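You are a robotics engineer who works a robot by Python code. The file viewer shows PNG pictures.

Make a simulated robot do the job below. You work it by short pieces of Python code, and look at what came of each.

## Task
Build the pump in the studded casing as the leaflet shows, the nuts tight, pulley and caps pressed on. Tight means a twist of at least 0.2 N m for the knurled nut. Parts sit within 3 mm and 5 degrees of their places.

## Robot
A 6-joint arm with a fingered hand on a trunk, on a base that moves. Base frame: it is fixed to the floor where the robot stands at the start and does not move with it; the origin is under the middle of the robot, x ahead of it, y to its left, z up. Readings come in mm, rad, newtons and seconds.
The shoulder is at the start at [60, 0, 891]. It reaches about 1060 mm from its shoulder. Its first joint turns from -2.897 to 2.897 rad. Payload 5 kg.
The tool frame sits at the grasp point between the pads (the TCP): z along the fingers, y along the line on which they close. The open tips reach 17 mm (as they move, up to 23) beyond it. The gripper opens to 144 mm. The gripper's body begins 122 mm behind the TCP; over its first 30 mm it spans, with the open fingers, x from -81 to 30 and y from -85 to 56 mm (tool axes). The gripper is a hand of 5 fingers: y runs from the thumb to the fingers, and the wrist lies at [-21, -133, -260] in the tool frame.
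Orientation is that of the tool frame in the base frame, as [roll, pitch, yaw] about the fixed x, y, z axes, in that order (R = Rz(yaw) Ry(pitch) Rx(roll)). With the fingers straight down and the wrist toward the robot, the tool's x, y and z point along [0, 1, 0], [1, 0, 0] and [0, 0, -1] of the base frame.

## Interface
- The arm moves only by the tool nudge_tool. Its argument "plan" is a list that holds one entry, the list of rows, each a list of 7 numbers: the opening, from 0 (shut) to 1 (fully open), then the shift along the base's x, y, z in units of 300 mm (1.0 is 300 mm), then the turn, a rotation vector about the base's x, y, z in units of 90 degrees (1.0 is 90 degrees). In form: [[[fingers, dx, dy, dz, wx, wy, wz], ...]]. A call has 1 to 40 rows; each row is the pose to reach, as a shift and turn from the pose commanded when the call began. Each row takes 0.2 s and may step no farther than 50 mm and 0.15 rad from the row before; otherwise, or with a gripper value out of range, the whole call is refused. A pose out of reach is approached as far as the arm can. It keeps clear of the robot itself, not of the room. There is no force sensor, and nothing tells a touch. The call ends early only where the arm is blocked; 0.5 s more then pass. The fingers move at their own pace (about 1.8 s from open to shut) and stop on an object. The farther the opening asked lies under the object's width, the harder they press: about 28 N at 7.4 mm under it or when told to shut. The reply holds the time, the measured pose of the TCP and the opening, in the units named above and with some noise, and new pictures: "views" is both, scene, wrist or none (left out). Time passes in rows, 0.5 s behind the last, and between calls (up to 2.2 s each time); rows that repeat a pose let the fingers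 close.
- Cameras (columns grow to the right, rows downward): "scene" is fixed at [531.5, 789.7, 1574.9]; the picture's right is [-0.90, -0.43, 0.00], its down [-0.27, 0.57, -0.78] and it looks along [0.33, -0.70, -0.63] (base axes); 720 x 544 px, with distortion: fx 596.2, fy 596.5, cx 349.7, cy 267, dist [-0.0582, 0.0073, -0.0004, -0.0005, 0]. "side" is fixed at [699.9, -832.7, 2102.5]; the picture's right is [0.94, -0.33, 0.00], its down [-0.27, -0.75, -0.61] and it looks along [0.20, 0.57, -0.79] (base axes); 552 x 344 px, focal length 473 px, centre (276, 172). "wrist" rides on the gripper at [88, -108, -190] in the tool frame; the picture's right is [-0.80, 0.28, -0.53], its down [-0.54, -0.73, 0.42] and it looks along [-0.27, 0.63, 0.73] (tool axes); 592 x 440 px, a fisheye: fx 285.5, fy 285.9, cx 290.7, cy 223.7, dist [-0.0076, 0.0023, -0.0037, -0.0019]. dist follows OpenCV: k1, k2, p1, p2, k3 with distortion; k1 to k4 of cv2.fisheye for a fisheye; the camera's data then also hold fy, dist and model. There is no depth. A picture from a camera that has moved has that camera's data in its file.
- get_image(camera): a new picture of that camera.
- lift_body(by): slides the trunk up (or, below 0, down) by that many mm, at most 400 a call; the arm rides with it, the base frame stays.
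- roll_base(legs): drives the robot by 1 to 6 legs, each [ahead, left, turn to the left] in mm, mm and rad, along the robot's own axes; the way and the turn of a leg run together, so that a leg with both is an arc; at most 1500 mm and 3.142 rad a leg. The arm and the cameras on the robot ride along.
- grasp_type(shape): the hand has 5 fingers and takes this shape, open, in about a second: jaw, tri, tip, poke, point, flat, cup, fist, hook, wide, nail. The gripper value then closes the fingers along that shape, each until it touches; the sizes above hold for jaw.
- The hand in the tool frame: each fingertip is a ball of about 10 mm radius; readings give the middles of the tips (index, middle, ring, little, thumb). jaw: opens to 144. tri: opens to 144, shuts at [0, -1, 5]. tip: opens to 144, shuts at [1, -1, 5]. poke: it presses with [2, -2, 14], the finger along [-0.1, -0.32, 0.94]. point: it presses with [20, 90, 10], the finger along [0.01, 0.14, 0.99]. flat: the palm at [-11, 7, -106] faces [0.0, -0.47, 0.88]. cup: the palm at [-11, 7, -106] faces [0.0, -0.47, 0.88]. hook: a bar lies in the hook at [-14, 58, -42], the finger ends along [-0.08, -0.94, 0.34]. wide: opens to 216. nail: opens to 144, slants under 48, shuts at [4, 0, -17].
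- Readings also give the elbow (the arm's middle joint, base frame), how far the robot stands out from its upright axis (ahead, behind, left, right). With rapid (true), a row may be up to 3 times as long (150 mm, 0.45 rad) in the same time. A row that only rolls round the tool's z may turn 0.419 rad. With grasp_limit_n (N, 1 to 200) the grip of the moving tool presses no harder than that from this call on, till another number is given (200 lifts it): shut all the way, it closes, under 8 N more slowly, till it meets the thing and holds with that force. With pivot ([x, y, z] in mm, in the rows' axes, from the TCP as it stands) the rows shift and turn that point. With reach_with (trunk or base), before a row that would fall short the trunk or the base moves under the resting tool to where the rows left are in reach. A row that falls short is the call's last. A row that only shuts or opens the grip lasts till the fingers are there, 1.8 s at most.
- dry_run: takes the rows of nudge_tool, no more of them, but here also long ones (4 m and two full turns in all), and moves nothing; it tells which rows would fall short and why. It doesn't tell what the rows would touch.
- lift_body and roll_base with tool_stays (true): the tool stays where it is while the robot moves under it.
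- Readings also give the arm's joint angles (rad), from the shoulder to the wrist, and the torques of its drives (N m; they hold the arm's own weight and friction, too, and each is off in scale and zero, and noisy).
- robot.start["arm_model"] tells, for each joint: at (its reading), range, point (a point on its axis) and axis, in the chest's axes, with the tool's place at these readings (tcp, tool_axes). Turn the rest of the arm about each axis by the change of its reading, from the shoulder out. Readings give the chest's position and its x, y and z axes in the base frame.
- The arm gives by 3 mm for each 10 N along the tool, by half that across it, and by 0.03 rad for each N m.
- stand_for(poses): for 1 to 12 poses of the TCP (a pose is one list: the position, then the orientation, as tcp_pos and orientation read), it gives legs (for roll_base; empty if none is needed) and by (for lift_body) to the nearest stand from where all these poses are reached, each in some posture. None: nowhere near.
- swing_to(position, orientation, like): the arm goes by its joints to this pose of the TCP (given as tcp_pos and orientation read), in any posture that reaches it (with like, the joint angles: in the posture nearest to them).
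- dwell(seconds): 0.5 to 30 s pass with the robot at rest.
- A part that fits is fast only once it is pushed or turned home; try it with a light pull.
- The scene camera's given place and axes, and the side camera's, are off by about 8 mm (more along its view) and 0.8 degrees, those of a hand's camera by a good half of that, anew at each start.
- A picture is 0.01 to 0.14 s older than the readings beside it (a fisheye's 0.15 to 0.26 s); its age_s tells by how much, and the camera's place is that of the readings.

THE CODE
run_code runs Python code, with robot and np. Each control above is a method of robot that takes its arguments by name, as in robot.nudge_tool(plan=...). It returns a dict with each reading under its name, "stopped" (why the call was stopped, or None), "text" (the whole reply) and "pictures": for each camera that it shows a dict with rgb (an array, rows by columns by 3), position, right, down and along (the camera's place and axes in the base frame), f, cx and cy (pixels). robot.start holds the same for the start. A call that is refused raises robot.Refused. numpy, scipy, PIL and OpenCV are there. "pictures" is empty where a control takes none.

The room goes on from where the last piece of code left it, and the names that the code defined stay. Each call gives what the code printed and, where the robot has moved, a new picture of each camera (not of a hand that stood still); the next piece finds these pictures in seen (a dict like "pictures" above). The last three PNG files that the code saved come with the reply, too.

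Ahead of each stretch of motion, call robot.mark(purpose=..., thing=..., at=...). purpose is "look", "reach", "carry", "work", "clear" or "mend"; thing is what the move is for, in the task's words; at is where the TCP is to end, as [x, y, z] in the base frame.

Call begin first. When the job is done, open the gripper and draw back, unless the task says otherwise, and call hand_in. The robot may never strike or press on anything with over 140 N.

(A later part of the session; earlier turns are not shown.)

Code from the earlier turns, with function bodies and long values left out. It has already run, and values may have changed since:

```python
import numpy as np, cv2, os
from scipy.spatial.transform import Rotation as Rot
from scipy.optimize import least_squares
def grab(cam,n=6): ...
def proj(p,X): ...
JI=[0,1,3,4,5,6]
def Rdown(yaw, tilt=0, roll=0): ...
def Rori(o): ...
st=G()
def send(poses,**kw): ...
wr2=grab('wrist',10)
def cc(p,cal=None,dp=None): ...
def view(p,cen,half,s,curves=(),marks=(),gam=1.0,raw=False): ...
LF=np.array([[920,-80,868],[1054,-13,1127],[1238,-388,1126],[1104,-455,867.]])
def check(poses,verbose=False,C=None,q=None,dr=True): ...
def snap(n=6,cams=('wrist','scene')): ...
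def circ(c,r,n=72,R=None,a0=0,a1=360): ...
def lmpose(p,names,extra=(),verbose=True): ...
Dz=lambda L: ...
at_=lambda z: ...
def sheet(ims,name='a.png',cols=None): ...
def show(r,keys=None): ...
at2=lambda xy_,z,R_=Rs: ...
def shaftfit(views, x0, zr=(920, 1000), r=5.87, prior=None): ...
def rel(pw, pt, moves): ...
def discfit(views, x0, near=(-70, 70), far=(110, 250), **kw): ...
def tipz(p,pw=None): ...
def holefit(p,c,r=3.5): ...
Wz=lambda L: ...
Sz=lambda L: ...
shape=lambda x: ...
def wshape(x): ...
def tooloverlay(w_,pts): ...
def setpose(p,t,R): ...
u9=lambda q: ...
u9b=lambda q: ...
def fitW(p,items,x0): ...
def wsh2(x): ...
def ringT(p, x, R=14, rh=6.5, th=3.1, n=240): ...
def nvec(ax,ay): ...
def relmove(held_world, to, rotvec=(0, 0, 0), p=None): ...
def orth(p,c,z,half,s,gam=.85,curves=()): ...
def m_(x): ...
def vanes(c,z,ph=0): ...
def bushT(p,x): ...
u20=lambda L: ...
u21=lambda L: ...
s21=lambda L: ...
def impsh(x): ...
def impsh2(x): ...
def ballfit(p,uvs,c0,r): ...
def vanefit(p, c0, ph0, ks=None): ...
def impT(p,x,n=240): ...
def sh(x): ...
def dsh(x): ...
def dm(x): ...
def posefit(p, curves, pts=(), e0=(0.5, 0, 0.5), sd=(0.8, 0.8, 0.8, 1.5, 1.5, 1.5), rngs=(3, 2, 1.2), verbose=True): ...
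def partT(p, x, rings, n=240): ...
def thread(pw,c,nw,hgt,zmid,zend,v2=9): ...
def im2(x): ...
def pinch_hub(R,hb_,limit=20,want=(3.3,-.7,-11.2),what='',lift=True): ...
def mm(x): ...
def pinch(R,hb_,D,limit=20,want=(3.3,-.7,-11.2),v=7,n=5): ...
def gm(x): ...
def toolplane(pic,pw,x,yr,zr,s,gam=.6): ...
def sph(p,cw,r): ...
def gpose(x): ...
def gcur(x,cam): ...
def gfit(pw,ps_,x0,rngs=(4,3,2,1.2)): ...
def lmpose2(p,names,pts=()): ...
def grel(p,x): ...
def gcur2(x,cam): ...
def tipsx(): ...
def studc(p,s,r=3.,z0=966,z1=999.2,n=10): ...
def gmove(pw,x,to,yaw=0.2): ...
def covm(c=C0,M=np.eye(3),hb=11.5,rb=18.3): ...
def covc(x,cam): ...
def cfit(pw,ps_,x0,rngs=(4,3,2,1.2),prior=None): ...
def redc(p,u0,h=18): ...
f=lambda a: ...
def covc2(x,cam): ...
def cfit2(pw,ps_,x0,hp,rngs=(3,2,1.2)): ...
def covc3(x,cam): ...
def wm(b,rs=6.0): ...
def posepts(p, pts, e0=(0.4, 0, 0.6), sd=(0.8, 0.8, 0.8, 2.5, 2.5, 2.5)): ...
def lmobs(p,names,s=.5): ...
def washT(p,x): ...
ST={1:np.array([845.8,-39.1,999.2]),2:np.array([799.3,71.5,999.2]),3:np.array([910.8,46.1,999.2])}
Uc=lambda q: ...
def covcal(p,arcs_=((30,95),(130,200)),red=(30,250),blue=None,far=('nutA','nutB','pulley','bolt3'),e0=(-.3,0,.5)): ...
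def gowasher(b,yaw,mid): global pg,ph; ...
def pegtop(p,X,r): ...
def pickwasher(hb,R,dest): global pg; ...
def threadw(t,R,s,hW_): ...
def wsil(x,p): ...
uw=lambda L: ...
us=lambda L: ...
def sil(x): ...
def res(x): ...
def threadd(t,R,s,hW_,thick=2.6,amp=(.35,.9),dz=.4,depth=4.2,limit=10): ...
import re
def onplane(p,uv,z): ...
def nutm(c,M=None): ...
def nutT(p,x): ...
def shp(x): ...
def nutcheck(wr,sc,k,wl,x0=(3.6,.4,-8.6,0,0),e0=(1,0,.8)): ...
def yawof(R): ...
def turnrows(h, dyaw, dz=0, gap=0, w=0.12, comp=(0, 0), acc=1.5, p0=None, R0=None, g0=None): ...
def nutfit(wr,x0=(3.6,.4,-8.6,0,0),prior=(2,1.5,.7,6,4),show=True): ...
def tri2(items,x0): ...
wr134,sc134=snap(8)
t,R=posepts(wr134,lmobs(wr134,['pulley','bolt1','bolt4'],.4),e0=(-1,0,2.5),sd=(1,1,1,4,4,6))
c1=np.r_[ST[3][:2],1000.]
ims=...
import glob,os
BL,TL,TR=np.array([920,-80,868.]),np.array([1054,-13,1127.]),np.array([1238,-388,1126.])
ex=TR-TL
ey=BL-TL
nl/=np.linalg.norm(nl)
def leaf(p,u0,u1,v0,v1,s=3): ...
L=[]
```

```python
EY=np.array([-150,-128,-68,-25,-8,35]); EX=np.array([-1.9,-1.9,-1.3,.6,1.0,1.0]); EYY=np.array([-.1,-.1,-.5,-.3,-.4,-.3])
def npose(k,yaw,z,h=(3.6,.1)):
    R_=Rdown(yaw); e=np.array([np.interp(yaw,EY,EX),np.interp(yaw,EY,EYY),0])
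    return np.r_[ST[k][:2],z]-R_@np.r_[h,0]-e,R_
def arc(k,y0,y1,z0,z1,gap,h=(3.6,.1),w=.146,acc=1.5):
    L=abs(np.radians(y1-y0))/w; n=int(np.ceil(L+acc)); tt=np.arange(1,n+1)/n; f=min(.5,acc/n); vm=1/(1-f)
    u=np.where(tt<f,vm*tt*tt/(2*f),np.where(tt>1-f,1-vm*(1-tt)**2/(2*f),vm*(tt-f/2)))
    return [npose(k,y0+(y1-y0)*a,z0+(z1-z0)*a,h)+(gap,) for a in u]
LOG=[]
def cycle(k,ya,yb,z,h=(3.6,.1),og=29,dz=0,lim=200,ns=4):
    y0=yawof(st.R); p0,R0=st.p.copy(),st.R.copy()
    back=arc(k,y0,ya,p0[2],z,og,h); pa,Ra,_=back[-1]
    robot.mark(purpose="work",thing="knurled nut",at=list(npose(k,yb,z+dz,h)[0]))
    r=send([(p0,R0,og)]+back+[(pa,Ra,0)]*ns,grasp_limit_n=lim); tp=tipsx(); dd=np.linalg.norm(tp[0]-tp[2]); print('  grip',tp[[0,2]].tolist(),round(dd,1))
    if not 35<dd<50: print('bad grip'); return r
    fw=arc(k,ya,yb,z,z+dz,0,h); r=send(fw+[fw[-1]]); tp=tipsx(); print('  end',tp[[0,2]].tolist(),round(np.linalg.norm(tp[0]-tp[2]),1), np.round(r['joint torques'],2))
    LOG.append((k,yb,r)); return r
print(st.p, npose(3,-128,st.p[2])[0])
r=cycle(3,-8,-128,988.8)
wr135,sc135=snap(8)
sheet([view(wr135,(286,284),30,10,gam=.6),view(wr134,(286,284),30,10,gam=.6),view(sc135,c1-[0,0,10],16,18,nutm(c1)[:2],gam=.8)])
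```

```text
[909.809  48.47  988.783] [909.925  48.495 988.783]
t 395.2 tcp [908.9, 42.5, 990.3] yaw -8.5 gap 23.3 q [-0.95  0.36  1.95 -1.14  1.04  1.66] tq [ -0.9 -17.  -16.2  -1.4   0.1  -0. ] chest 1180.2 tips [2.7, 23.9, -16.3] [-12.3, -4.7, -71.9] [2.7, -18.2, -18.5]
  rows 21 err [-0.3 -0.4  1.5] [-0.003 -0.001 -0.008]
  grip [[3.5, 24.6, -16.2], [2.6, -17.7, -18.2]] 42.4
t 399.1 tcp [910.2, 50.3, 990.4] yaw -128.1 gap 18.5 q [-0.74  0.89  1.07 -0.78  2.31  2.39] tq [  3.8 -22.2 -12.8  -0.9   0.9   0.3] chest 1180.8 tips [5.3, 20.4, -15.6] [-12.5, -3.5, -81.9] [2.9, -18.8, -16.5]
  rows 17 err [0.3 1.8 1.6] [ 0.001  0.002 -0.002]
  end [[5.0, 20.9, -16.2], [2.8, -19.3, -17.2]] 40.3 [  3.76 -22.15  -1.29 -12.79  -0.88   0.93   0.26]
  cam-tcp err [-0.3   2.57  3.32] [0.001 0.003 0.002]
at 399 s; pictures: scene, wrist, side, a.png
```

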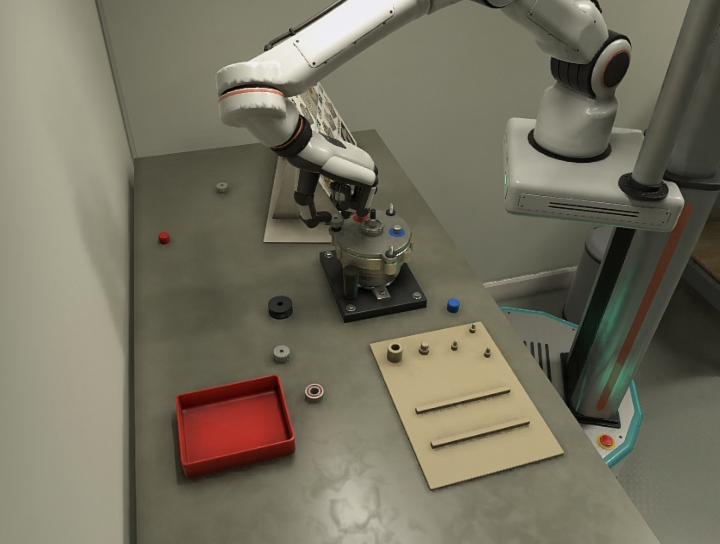

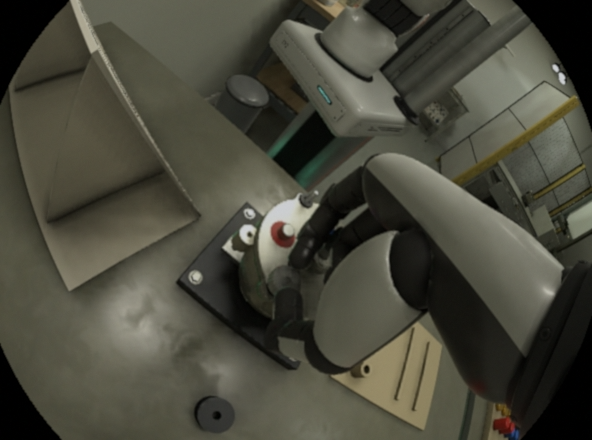

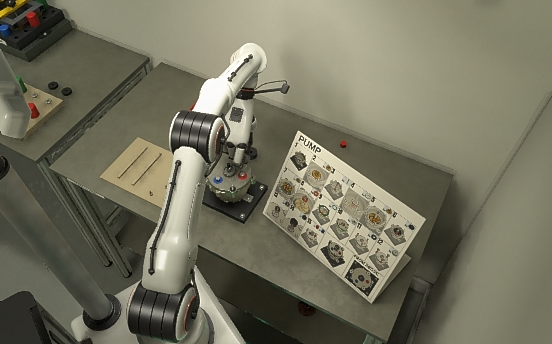

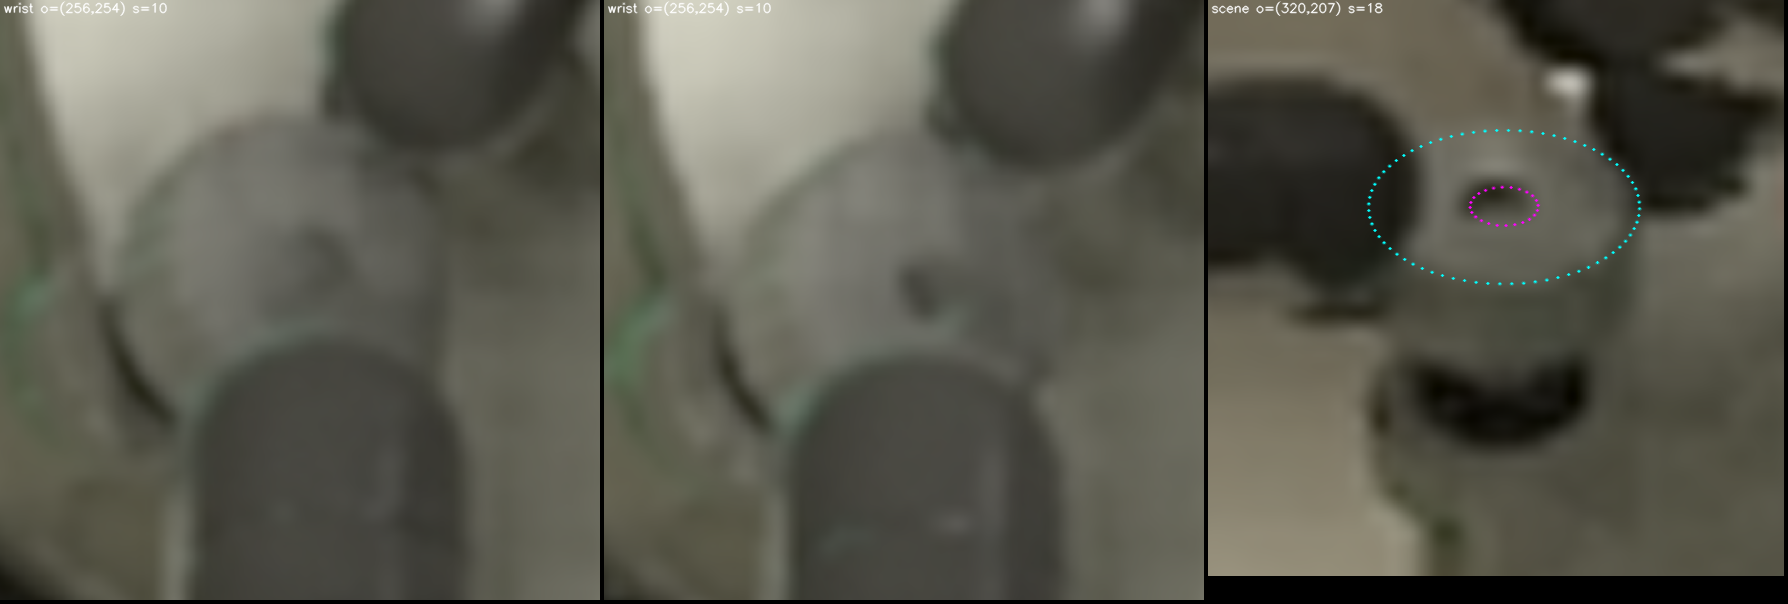

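```python
def nutlow(p,k,verbose=False):
    # vertical grey profile down the nut's front; returns z of head's lower edge and of the washer's lower edge
    q=cc(p); d=q['position'][:2]-ST[k][:2]; a0=np.degrees(np.arctan2(d[1],d[0])); zs=np.arange(972,1002,.1); pr=[]
    for z in zs:
        uv=proj(q,circ(np.r_[ST[k][:2],z],12.75,9,None,a0-17,a0+17)).astype(np.float32)
        pr.append(cv2.remap(p.get('f32',p['rgb'].astype(np.float32)),uv[None,:,0],uv[None,:,1],cv2.INTER_CUBIC).mean())
    pr=np.array(pr); i0=np.argmin(np.where((zs>980)&(zs<992),pr,999)); lo=pr[i0]
    hi=pr[(zs>zs[i0]+5.5)&(zs<zs[i0]+8)].mean(); j=i0+np.argmax(pr[i0:]>(lo+hi)/2); zh=np.interp((lo+hi)/2,pr[j-1:j+1],zs[j-1:j+1])
    hi2=pr[(zs>zs[i0]-9)&(zs<zs[i0]-6.5)].mean(); j=i0-np.argmax(pr[:i0+1][::-1]>(lo+hi2)/2); zw=np.interp((lo+hi2)/2,pr[j:j+2][::-1],zs[j:j+2][::-1])
    if verbose: print(pr[::10].round())
    return round(zh,2),round(zw,2)
print(nutlow(sc134,3,True),nutlow(sc135,3,True))
for i in range(3): print(nutlow(grab('scene',8),3))
print(st.last['text'])
```

```text
[64. 64. 64. 63. 61. 60. 59. 60. 52. 36. 18.  9.  6.  7. 10.  9. 10. 17. 27. 40. 49. 52. 49. 48. 48. 48. 47. 51. 58. 66.]
[62. 62. 61. 61. 59. 58. 56. 57. 49. 34. 17.  9.  6.  6.  9. 12. 18. 28. 38. 47. 51. 53. 51. 51. 51. 50. 48. 54. 62. 69.]
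(np.float64(989.54), np.float64(981.17)) (np.float64(988.82), np.float64(981.13))
(np.float64(988.82), np.float64(981.13))
(np.float64(988.79), np.float64(981.12))
(np.float64(988.83), np.float64(981.11))
time: 399.1
tcp_pos: [910.2, 50.3, 990.4]
orientation: [3.141, 0.002, -0.665]
finger_gap: 18.5
shape: nail
fingertips: [[5.3, 20.4, -15.6], [-12.5, -3.5, -81.9], [-35.4, -7.0, -92.6], [-51.5, -8.1, -98.4], [2.9, -18.8, -16.5]]
joint angles: [-0.74, 0.892, 0.0, 1.066, -0.78, 2.306, 2.389]
joint torques: [3.76, -22.15, -1.29, -12.79, -0.88, 0.93, 0.26]
elbow: [762.8, -164.5, 1371.0]
joints allow a turn about the tool's z of: [0.524, -2.967]
trunk travel left (down, up): [-590.0, 0.0]
robot x, y, heading: [543.7, -433.9, 0.265]
stands out: [650.0, 319.0, 533.0, 319.0]
chest position: [544.6, -434.1, 1180.8]
chest axes: [[0.9654, 0.2609, -0.001], [-0.2609, 0.9654, -0.0023], [0.0004, 0.0025, 1.0]]
at 399 s; pictures: none, as the robot has not moved
```

```python
zl=988.82; H=[989.54,988.82]
for i in range(3):
    z=988.8-(989.54-zl)-.2
    r=cycle(3,-8,-128,z,dz=-.7,h=(3.6,.5))
    s_=grab('scene',8); zn=nutlow(s_,3); print('LOW',zn); H.append(zn[0])
    stop=zl-zn[0]<.35; zl=zn[0]
    if stop: break
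wr136,sc136=snap(8)
sheet([view(wr136,(286,284),30,10,gam=.6),view(sc136,c1-[0,0,10],16,18,nutm(c1)[:2],gam=.8)])
```

```text
t 405.7 tcp [909.2, 43.3, 988.9] yaw -8.3 gap 22.8 q [-0.95  0.36  1.95 -1.14  1.03  1.66] tq [ -1.1 -16.4 -16.5  -1.4  -0.1   0. ] chest 1181.8 tips [3.7, 23.5, -16.3] [-13.2, -5.8, -72.8] [3.4, -19.4, -18.4]
  rows 21 err [0.4 0.3 1. ] [ 0.002  0.    -0.005]
  grip [[3.2, 23.0, -16.1], [3.5, -18.5, -18.1]] 41.5
t 409.6 tcp [909.4, 50.0, 989.5] yaw -128.2 gap 20.0 q [-0.74  0.9   1.07 -0.78  2.3   2.4 ] tq [  2.  -21.2 -13.3  -0.3   0.7   0.1] chest 1180.7 tips [4.2, 21.3, -16.7] [-13.1, -4.4, -80.6] [3.4, -19.4, -18.4]
  rows 17 err [-0.8  1.2  2.3] [-0.004 -0.003 -0.004]
  end [[4.4, 20.5, -15.8], [3.6, -19.5, -17.8]] 40.1 [  2.04 -21.24  -0.74 -13.28  -0.29   0.7    0.13]
LOW (np.float64(988.66), np.float64(981.2))
  cam-tcp err [-0.34  1.38  3.58] [-0.005 -0.002 -0.   ]
at 410 s; pictures: scene, wrist, side, a.png
```

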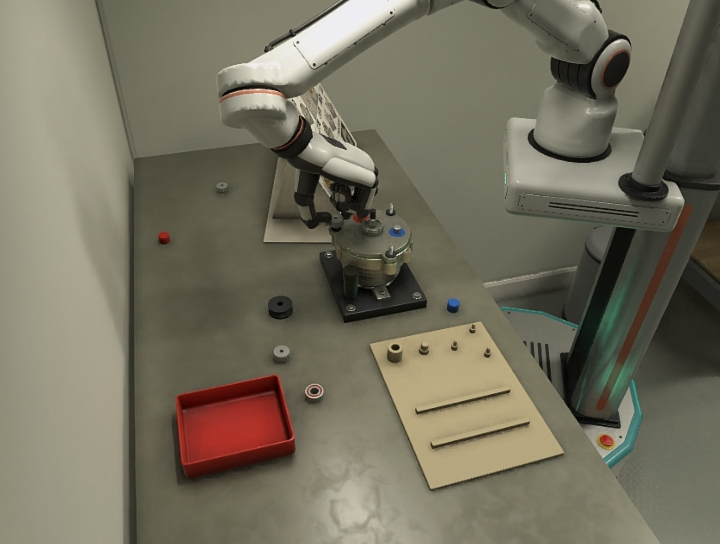

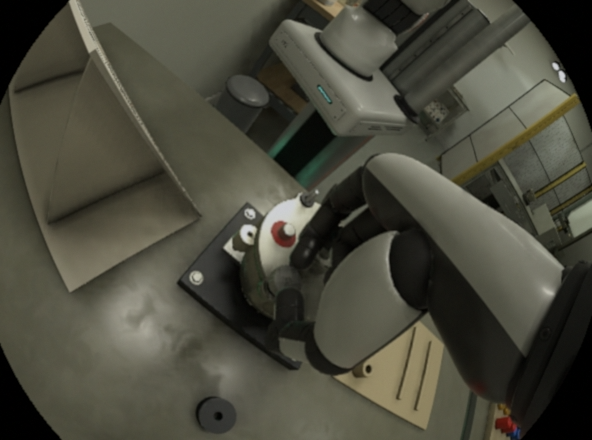

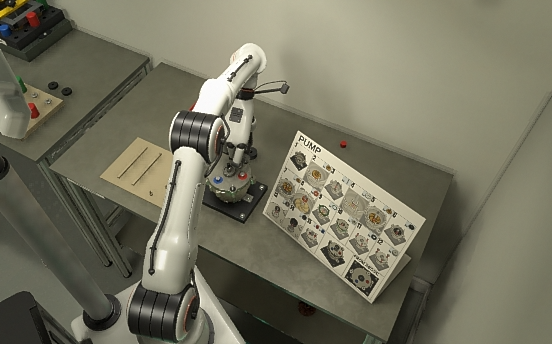

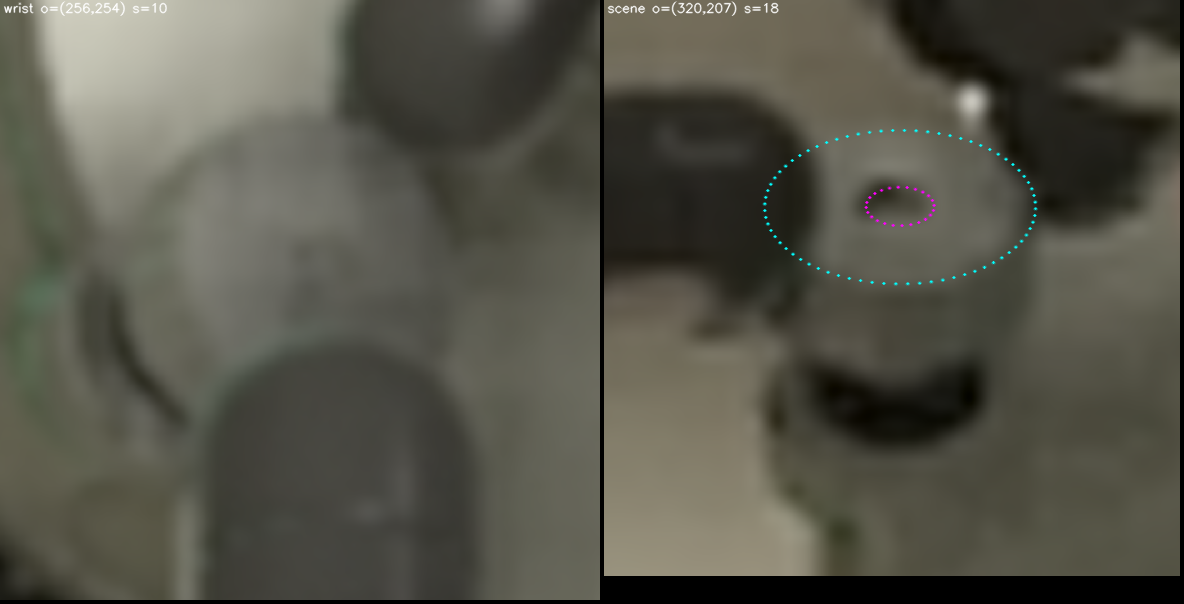

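```python
print(JI)
AM=robot.start['arm_model']; AP=np.array(AM['point']); AA=np.array(AM['axis']); AT=np.array(AM['at'])
def frames(rd):
    q=np.array(rd['joint angles']); C=np.eye(4); C[:3,:3]=np.array(rd['chest axes']).T; C[:3,3]=rd['chest position']; T=C.copy(); out=[]
    for i in JI:
        a=AA[i]/np.linalg.norm(AA[i]); pw=(T@np.r_[AP[i],1])[:3]; aw=T[:3,:3]@a
        D=np.eye(4); D[:3,:3]=Rot.from_rotvec(a*(q[i]-AT[i])).as_matrix(); D[:3,3]=AP[i]-D[:3,:3]@AP[i]; T=T@D
        out.append((pw/1000,aw,T[:3,:3].copy()))
    return out
def regr(rd,i):
    F=frames(rd); p,a,_=F[i]; g=np.array([0,0,9.81]); row=[1.]
    for j in range(i,6):
        row+=[a@np.cross(F[j][2][:,k],g) for k in range(3)]
    return np.array(row)
RD=[]; seen_t=set()
for k,v in list(globals().items()):
    if re.fullmatch(r'wr\d+',k) and isinstance(v,dict) and 'rd' in v and 'cmd' in v and v['rd']['time'] not in seen_t:
        seen_t.add(v['rd']['time']); RD.append((int(k[2:]),v['rd'],np.array(v['rd']['tcp_pos'])-v['cmd'][0]))
RD.sort(key=lambda a:a[0]); free=[(n,rd) for n,rd,e in RD if e[2]<2.0 and n<130]; print(len(free))
GW=[]
for i in range(6):
    A=np.array([regr(rd,i) for n,rd in free]); y=np.array([rd['joint torques'][JI[i]] for n,rd in free])
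    s=least_squares(lambda w:np.r_[A@w-y,w*.02],np.zeros(A.shape[1]),loss='soft_l1',f_scale=[.3,.3,.3,.1,.1,.04][i]); GW.append(s.x); res=A@s.x-y
    print(i,'mad',(np.median(np.abs(res))*1.48).round(3))
def wrench(rd,c):
    F=frames(rd); J=np.array([np.r_[np.cross(a,c/1000-p),a] for p,a,_ in F]); tau=np.array([rd['joint torques'][JI[i]]-regr(rd,i)@GW[i] for i in range(6)])
    return np.linalg.solve(J,tau),J,tau
for n,rd,e in RD[-12:]:
    w,J,tau=wrench(rd,np.array(rd['tcp_pos'])+Rori(rd['orientation'])@[3.6,.3,-8]); print(n,round(yawof(Rori(rd['orientation']))),w.round(2),tau.round(2),e.round(1))
print(np.linalg.inv(J)[5].round(2))
```

```text
[0, 1, 3, 4, 5, 6]
106
0 mad 0.491
1 mad 0.347
2 mad 0.558
3 mad 0.083
4 mad 0.058
5 mad 0.047
125 -5 [ 1.43  1.63  0.1  -0.42  0.44 -0.19] [ 0.33  0.12 -0.55  0.04 -0.02 -0.02] [ 1.6 -0.1  0.7]
126 -5 [-0.33  0.36 -0.36  0.05 -0.28  0.02] [-0.23 -0.02 -0.14 -0.12 -0.09  0.03] [ 1.2 -0.6  0.2]
127 -20 [-1.86 -2.64  0.88  0.65 -0.36  0.42] [-0.23 -0.32  0.64 -0.03 -0.01 -0.04] [1.8 0.8 0.6]
128 -20 [ 0.98  1.23 -0.15 -0.4   0.26 -0.25] [ 0.21  0.11 -0.28  0.03  0.09 -0.01] [ 0.7 -1.2  0. ]
129 -8 [ 1.02  2.05  0.26 -0.67  0.33 -0.29] [ 0.13  0.23 -0.47 -0.    0.08 -0.08] [ 1.3 -0.4  0.9]
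130 -8 [-4.64 -2.18 -2.72  0.76 -0.53  0.36] [-1.86  1.21  1.97  0.71 -0.16 -0.06] [0.4 0.5 2.9]
131 -68 [ 1.14  2.31  0.18 -0.59  0.29 -0.36] [ 0.18  0.11 -0.49  0.01  0.06  0.04] [ 0.3  0.5 -0.1]
132 -68 [ 0.45 -0.92 -0.03  0.39 -0.12  0.11] [ 0.39 -0.27 -0.11 -0.18 -0.19  0.09] [ 0.3  0.2 -0.5]
133 -68 [-0.16  2.54 -7.41  0.3  -0.4   0.19] [-1.06  3.22  0.77  0.54 -0.99  0.01] [-0.8  0.7  2.9]
134 -128 [-3.1  -7.83 -3.03  1.98 -1.08  0.05] [ 0.94  0.94  1.62 -0.26 -0.52 -0.04] [0.3 1.3 3.1]
135 -128 [ -8.56 -24.58  -1.61   4.75  -2.41  -0.03] [ 3.67  0.24  4.59 -1.1  -0.02  0.26] [0.3 1.8 1.6]
136 -128 [ -8.91 -19.93  -3.84   4.35  -2.41   0.02] [ 2.    1.15  4.1  -0.49 -0.25  0.13] [-0.8  1.2  2.3]
[-0.2  -0.04  0.08 -0.51  0.02 -0.78]
at 410 s; pictures: none, as the robot has not moved
```

```python
SG=np.array([.6,.5,.7,.1,.08,.05])
def twist(rd,c=None):
    c=np.array(rd['tcp_pos'])+Rori(rd['orientation'])@[3.6,.3,-8] if c is None else c
    w,J,tau=wrench(rd,c); A=np.vstack([J/SG[:,None],np.diag([0,0,0,1/.15,1/.15,0])[3:5]]); b=np.r_[tau/SG,0,0]
    x=np.linalg.lstsq(A,b,rcond=None)[0]; sd=np.sqrt(np.diag(np.linalg.inv(A.T@A))); return x,sd,(A@x-b)
for n,rd,e in RD[-12:]:
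    x,sd,res=twist(rd); print(n,x.round(2),sd[[0,1,2,5]].round(2),res.round(1))
sheet([view(sc136,[880,30,1005],32,14,gam=.6),view(wr136,(305,255),45,10,gam=.6)])
```

```text
125 [ 0.11  0.12 -0.12 -0.02  0.04 -0.  ] [0.92 0.67 1.12 0.09] [-0.5 -0.1  0.8 -0.3 -0.   0.2 -0.1  0.2]
126 [ 0.45  0.54 -0.17  0.   -0.03  0.01] [0.93 0.68 1.14 0.09] [ 0.4 -0.1 -0.2  0.2 -0.1 -0.1  0.  -0.2]
127 [-0.4  -0.22  0.46  0.02 -0.02  0.06] [0.77 0.64 0.82 0.09] [ 0.1  0.2 -0.9  0.1  0.1 -0.1  0.1 -0.2]
128 [-0.   -0.26  0.06 -0.01  0.02 -0.02] [0.76 0.65 0.81 0.09] [-0.1 -0.1  0.6 -0.1 -0.   0.1 -0.1  0.1]
129 [-0.03 -0.43  0.09 -0.03  0.02  0.04] [0.78 0.66 0.88 0.09] [-0.1 -0.4  1.  -0.1 -0.1  0.1 -0.2  0.1]
130 [-3.04  0.65 -2.44  0.03 -0.04 -0.01] [0.78 0.66 0.89 0.09] [ 0.4  0.3 -1.2  0.3  0.1 -0.2  0.2 -0.3]
131 [ 0.09  0.03  0.07 -0.01  0.02 -0.07] [0.58 0.77 0.75 0.1 ] [-0.1 -0.3  0.7  0.  -0.1  0.1 -0.1  0.1]
132 [ 0.94  0.52 -0.    0.01  0.   -0.06] [0.58 0.76 0.75 0.1 ] [-0.1  0.2 -0.4 -0.1  0.1 -0.   0.1  0. ]
133 [ 1.07  3.88 -7.23 -0.01 -0.06 -0.05] [0.58 0.76 0.75 0.1 ] [ 0.7  0.  -0.5  0.2  0.  -0.1 -0.1 -0.4]
134 [ 1.26 -0.35 -2.6   0.05  0.02  0.02] [0.61 0.85 0.74 0.1 ] [-0.4  0.8 -1.6 -0.4  0.3 -0.   0.4  0.1]
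135 [ 1.31 -6.86 -0.61  0.15  0.09 -0.03] [0.61 0.85 0.74 0.1 ] [-1.5  1.9 -3.7 -1.   0.7 -0.   1.   0.6]
136 [ 0.76 -3.5  -2.95  0.11  0.03 -0.07] [0.61 0.85 0.74 0.1 ] [-0.8  1.8 -3.5 -0.8  0.6 -0.1  0.7  0.2]
at 410 s; pictures: a.png
```

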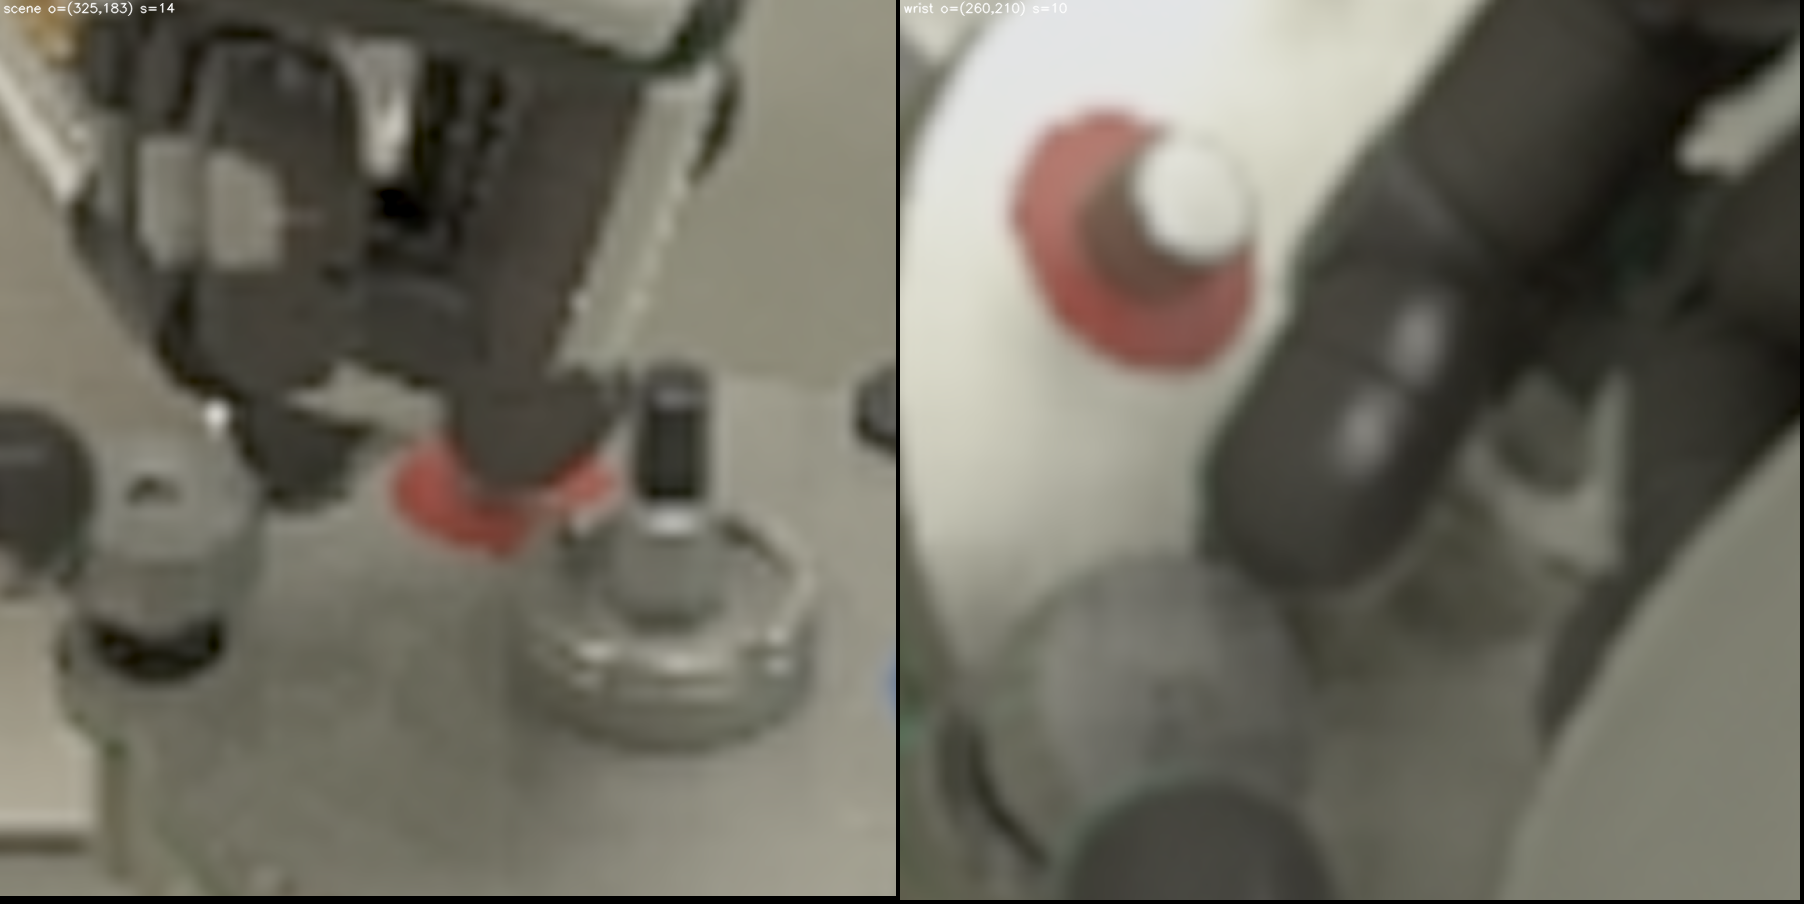

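```python
w_=grab('wrist',30); w_['rd']=st.last; w_['cmd']=(st.p.copy(),st.R.copy())
t,R=posepts(w_,lmobs(w_,['pulley','bolt1','bolt4'],.4),e0=(-1,0,2.5),sd=(1,1,1,4,4,4)); print('stud in tool',R.T@(ST[3]-t),t)
def enh(p,cen,half,s,sig=3):
    f=p['f32'].mean(-1); g=f-cv2.GaussianBlur(f,(0,0),sig); q=dict(p); q['f32']=np.repeat(np.clip(128+g*14,0,255)[...,None],3,-1).astype(np.float32); return view(q,cen,half,s)
def unroll(p,c,r=12.6,a0=-180,a1=180):
    A,Z=np.meshgrid(np.radians(np.arange(a0,a1,.25)),np.arange(3,-14,-.07)); X=np.stack([c[0]+r*np.cos(A),c[1]+r*np.sin(A),c[2]+Z],-1)
    uv=proj(cc(p),X.reshape(-1,3)).reshape(*A.shape,2).astype(np.float32); return cv2.remap(p['f32'].mean(-1),uv[...,0],uv[...,1],cv2.INTER_CUBIC)
cn=np.r_[ST[3][:2],999.6]; d=cc(w_)['position']-cn; a=np.degrees(np.arctan2(d[1],d[0]))
u=unroll(w_,cn,a0=a-80,a1=a+80); u2=np.clip(128+(u-cv2.GaussianBlur(u,(0,0),30))*18,0,255).astype(np.uint8)
sheet([view(w_,cn-[0,0,4],26,12,nutm(cn),gam=.7),enh(w_,cn-[0,0,4],26,12),np.repeat(u2[...,None],3,-1)])
```

```text
dp [-2.28 -0.05 -0.58  1.75  1.12  0.48] res [[0.0, 0.0], [0.3, 0.0], [-0.1, 0.0]] true-cmd [-2.63  1.33  2.99]
stud in tool [ 5.078  1.199 -9.01 ] [907.541  50.142 990.175]
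at 410 s; pictures: a.png
```

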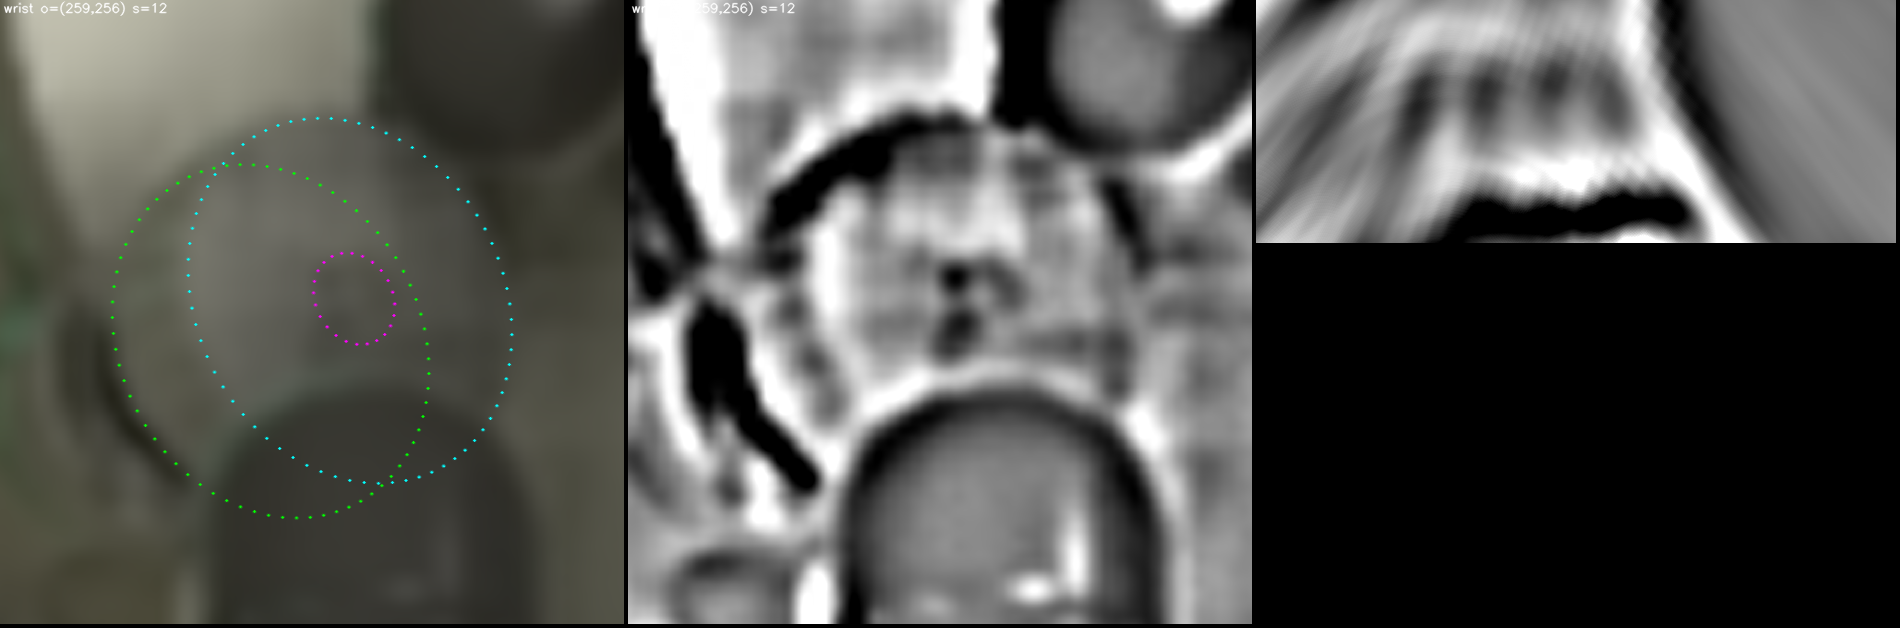

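```python
def knurl(p,k,ztop,per=15.,show=None):
    cn=np.r_[ST[k][:2],ztop]; d=cc(p)['position']-cn; a=np.degrees(np.arctan2(d[1],d[0]))
    u=unroll(p,cn,a0=a-60,a1=a+60); zz=np.arange(3,-14,-.07); pr=u[(zz<-2.2)&(zz>-7.5)].mean(0); A=np.arange(a-60,a+60,.25)[:len(pr)]
    from scipy.ndimage import gaussian_filter1d as gf
    f=pr-gf(pr,32); m=np.abs(A-a+8)<30; w=np.hanning(m.sum())
    out=[]
    for P_ in ([per] if per else np.arange(12,20,.5)):
        z=(f[m]*w*np.exp(-2j*np.pi*A[m]/P_)).sum()/w.sum()*2; out.append((P_,round(abs(z),2),round((-np.angle(z)/2/np.pi*P_)%P_,1)))
    u2=np.clip(128+(u-cv2.GaussianBlur(u,(0,0),30))*18,0,255).astype(np.uint8)
    mins=[round(A[i],1) for i in range(1,len(f)-1) if f[i]<f[i-1] and f[i]<f[i+1] and abs(A[i]-a+8)<36]
    return out,mins,np.repeat(u2[...,None],3,-1)
o0,m0,i0=knurl(w_,3,999.6,per=None); print(o0,m0)
fw=arc(3,-128,-135.5,st.p[2],st.p[2],0,(3.6,.5),acc=1)
r=send(fw+[fw[-1]]); print(twist(r)[0].round(2))
wr137=snap(30,('wrist',))[0]
t,R=posepts(wr137,lmobs(wr137,['pulley','bolt1','bolt4'],.4),e0=(-2,1,2.5),sd=(1,1,1,4,4,4)); print('stud in tool',R.T@(ST[3]-t),t)
o1,m1,i1=knurl(wr137,3,999.6); print(o1,m1); print(nutlow(grab('scene',8),3))
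sheet([enh(w_,(285,283),26,12),enh(wr137,(285,283),26,12),np.vstack([i0,i1])])
```

```text
[(np.float64(12.0), np.float64(0.37), np.float64(1.2)), (np.float64(12.5), np.float64(0.58), np.float64(1.0)), (np.float64(13.0), np.float64(0.8), np.float64(0.8)), (np.float64(13.5), np.float64(0.99), np.float64(0.6)), (np.float64(14.0), np.float64(1.15), np.float64(0.4)), (np.float64(14.5), np.float64(1.27), np.float64(0.2)), (np.float64(15.0), np.float64(1.34), np.float64(0.0)), (np.float64(15.5), np.float64(1.37), np.float64(15.3)), (np.float64(16.0), np.float64(1.36), np.float64(15.6)), (np.float64(16.5), np.float64(1.33), np.float64(15.9)), (np.float64(17.0), np.float64(1.27), np.float64(16.2)), (np.float64(17.5), np.float64(1.19), np.float64(16.6)), (np.float64(18.0), np.float64(1.1), np.float64(16.9)), (np.float64(18.5), np.float64(1.0), np.float64(17.3)), (np.float64(19.0), np.float64(0.9), np.float64(17.6)), (np.float64(19.5), np.float64(0.8), np.float64(18.0))] [np.float64(-25.6), np.float64(-8.4), np.float64(7.6), np.float64(23.4)]
t 410.5 tcp [909.2, 50.3, 990.9] yaw -135.8 gap 20.0 q [-0.71  0.9   1.06 -0.7   2.29  2.5 ] tq [  1.7 -20.6 -14.2  -0.    0.9   0.1] chest 1180.7 tips [4.2, 21.3, -16.7] [-13.2, -4.1, -82.5] [1.7, -19.6, -17.9]
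  rows 3 err [-1.3  1.2  3.7] [ 0.001  0.    -0.006]
[ 0.15 -3.41 -3.14  0.09  0.04 -0.03]
  cam-tcp err [0.16 2.31 3.59] [-0.001  0.004 -0.003]
dp [-2.68 -0.63 -0.61  0.98  0.86  1.28] res [[0.1, -0.0], [0.3, -0.0], [-0.2, 0.0]] true-cmd [-2.53  1.68  2.98]
stud in tool [ 5.279  1.32  -9.051] [908.008  50.794 990.161]
[(15.0, np.float64(1.76), np.float64(9.4))] [np.float64(-31.4), np.float64(-13.9), np.float64(2.3), np.float64(17.1)]
(np.float64(988.65), np.float64(981.16))
at 411 s; pictures: scene, wrist, side, a.png
```

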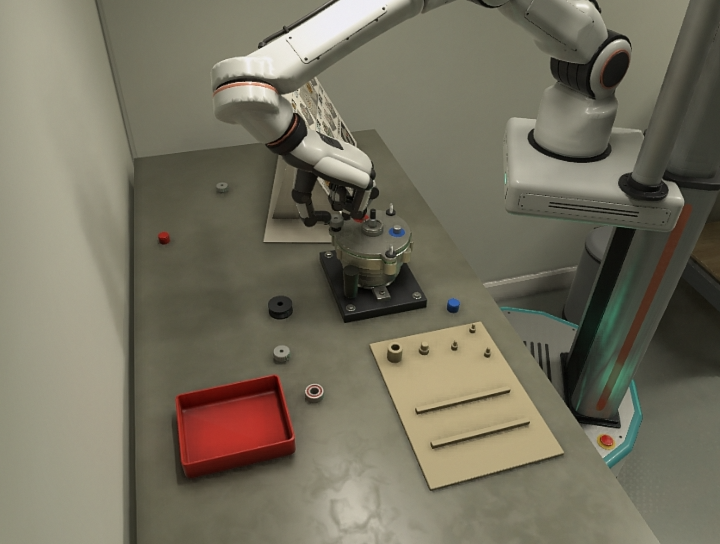

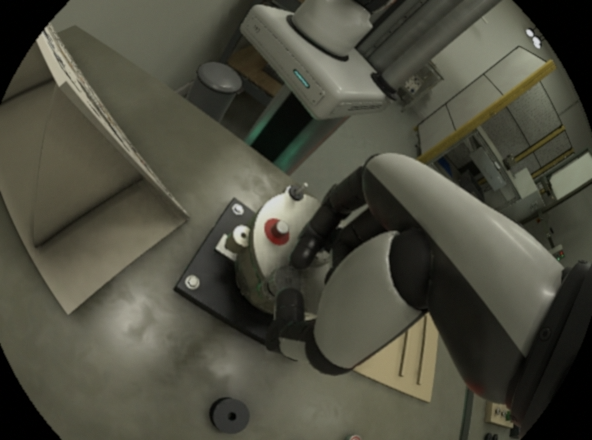

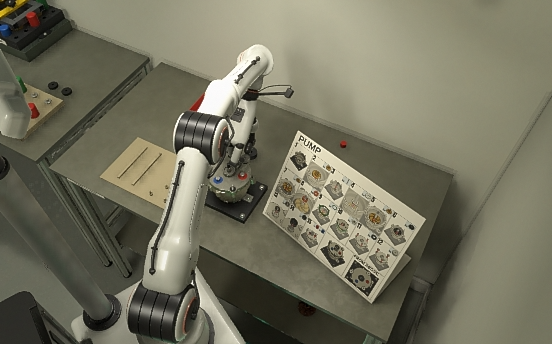

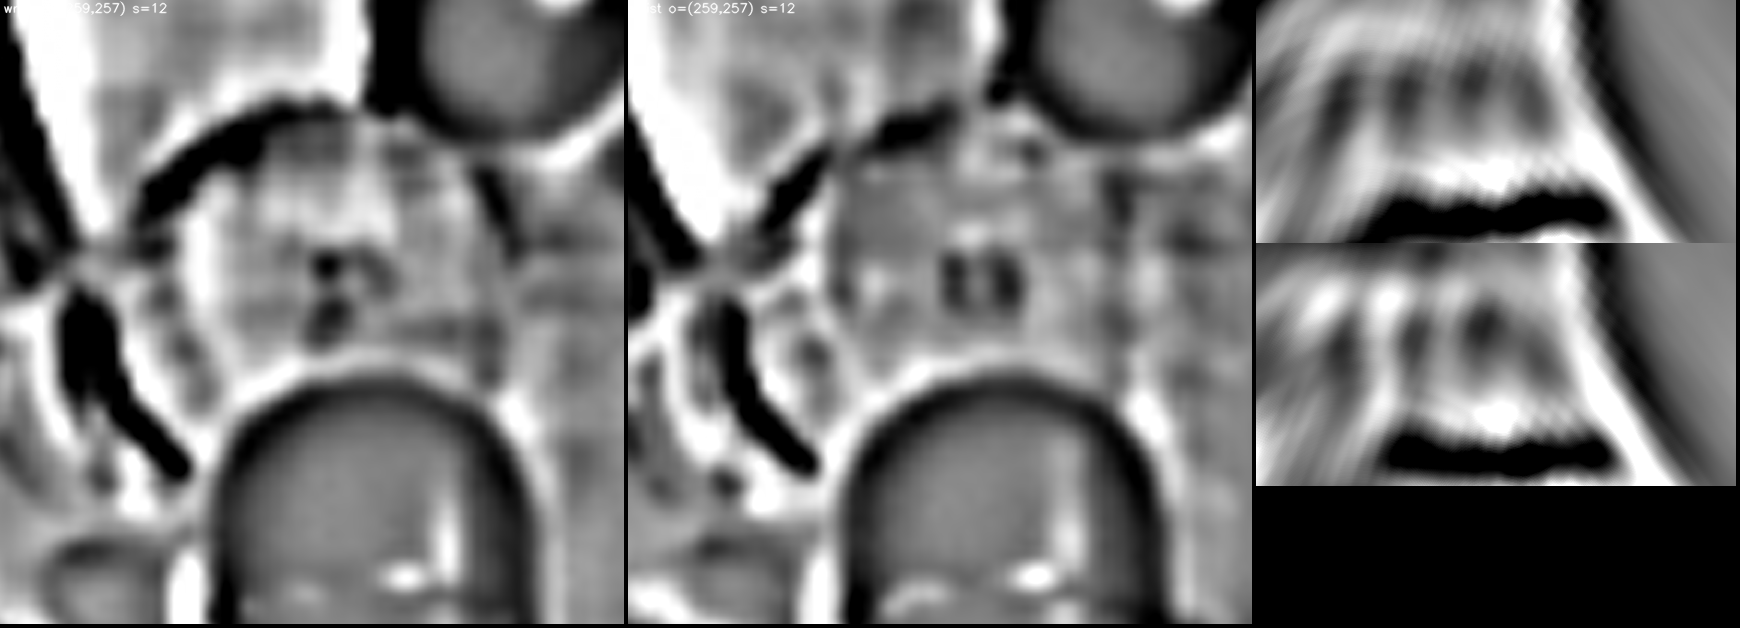

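```python
HC=(2.9,.2); p0,R0=st.p.copy(),st.R.copy()
ps=[(p0,R0,31)]+arc(3,-135.5,-52,p0[2],p0[2],31,HC)
zz=[]
for i,(p,R_,g) in enumerate(ps):
    y=yawof(R_); p=p.copy(); p[2]=np.interp(y,[-85,-52],[p0[2],979.5]); ps[i]=(p,R_,g)
pe,Re=npose(3,-52,976.6,HC); ps+=[(pe,Re,31)]
check(ps)
robot.mark(purpose="work",thing="knurled nut",at=list(pe))
r=send(ps+[ps[-1]]); print(tipsx(),twist(r)[0].round(2))
wr138,sc138=snap(12)
t,R=posepts(wr138,lmobs(wr138,['pulley','bolt1','bolt3','nutA','nutC'],.4),e0=(0,0,.8),sd=(1,1,1,4,4,4)); print('stud in tool',R.T@(ST[3]-t),t)
sheet([view(wr138,cn-[0,0,4],34,9,gam=.7),view(wr138,cn-[0,0,4],34,9,nutm(cn),gam=.7),view(sc138,[880,30,1005],38,8,gam=.6)])
```

```text
n 14 min clear [139  51 163] max dq 0.1 min|q6| 1.62 q end [-0.95  0.62  0.    1.58 -1.04  1.62  1.87]
every row is in reach
t 414.5 tcp [908.8, 44.3, 978.3] yaw -52.2 gap 31.3 q [-0.95  0.62  1.57 -1.03  1.63  1.87] tq [  0.6 -19.9 -16.5  -1.5   0.4   0. ] chest 1180.7 tips [3.0, 26.3, -15.9] [-12.1, -5.0, -66.2] [3.5, -27.4, -17.5]
  rows 15 err [-0.2 -0.6  1.7] [-0.003  0.004 -0.004]
[[  3.3  26.6 -16.4]
 [-11.8  -4.3 -67.4]
 [  3.2 -26.8 -18.4]] [ 0.43 -0.03 -0.02  0.02  0.06 -0.08]
  cam-tcp err [-0.29  1.01  1.06] [-0.001  0.004 -0.001]
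dp [-0.38 -1.1   0.2  -2.39 -1.43  1.64] res [[-0.3, 0.0], [0.5, 0.4], [0.0, -0.3], [0.1, 0.0], [-0.1, -0.2]] true-cmd [-0.68 -0.09  1.26]
stud in tool [  2.674   0.538 -21.351] [908.307  44.808 977.859]
at 415 s; pictures: scene, wrist, side, a.png
```

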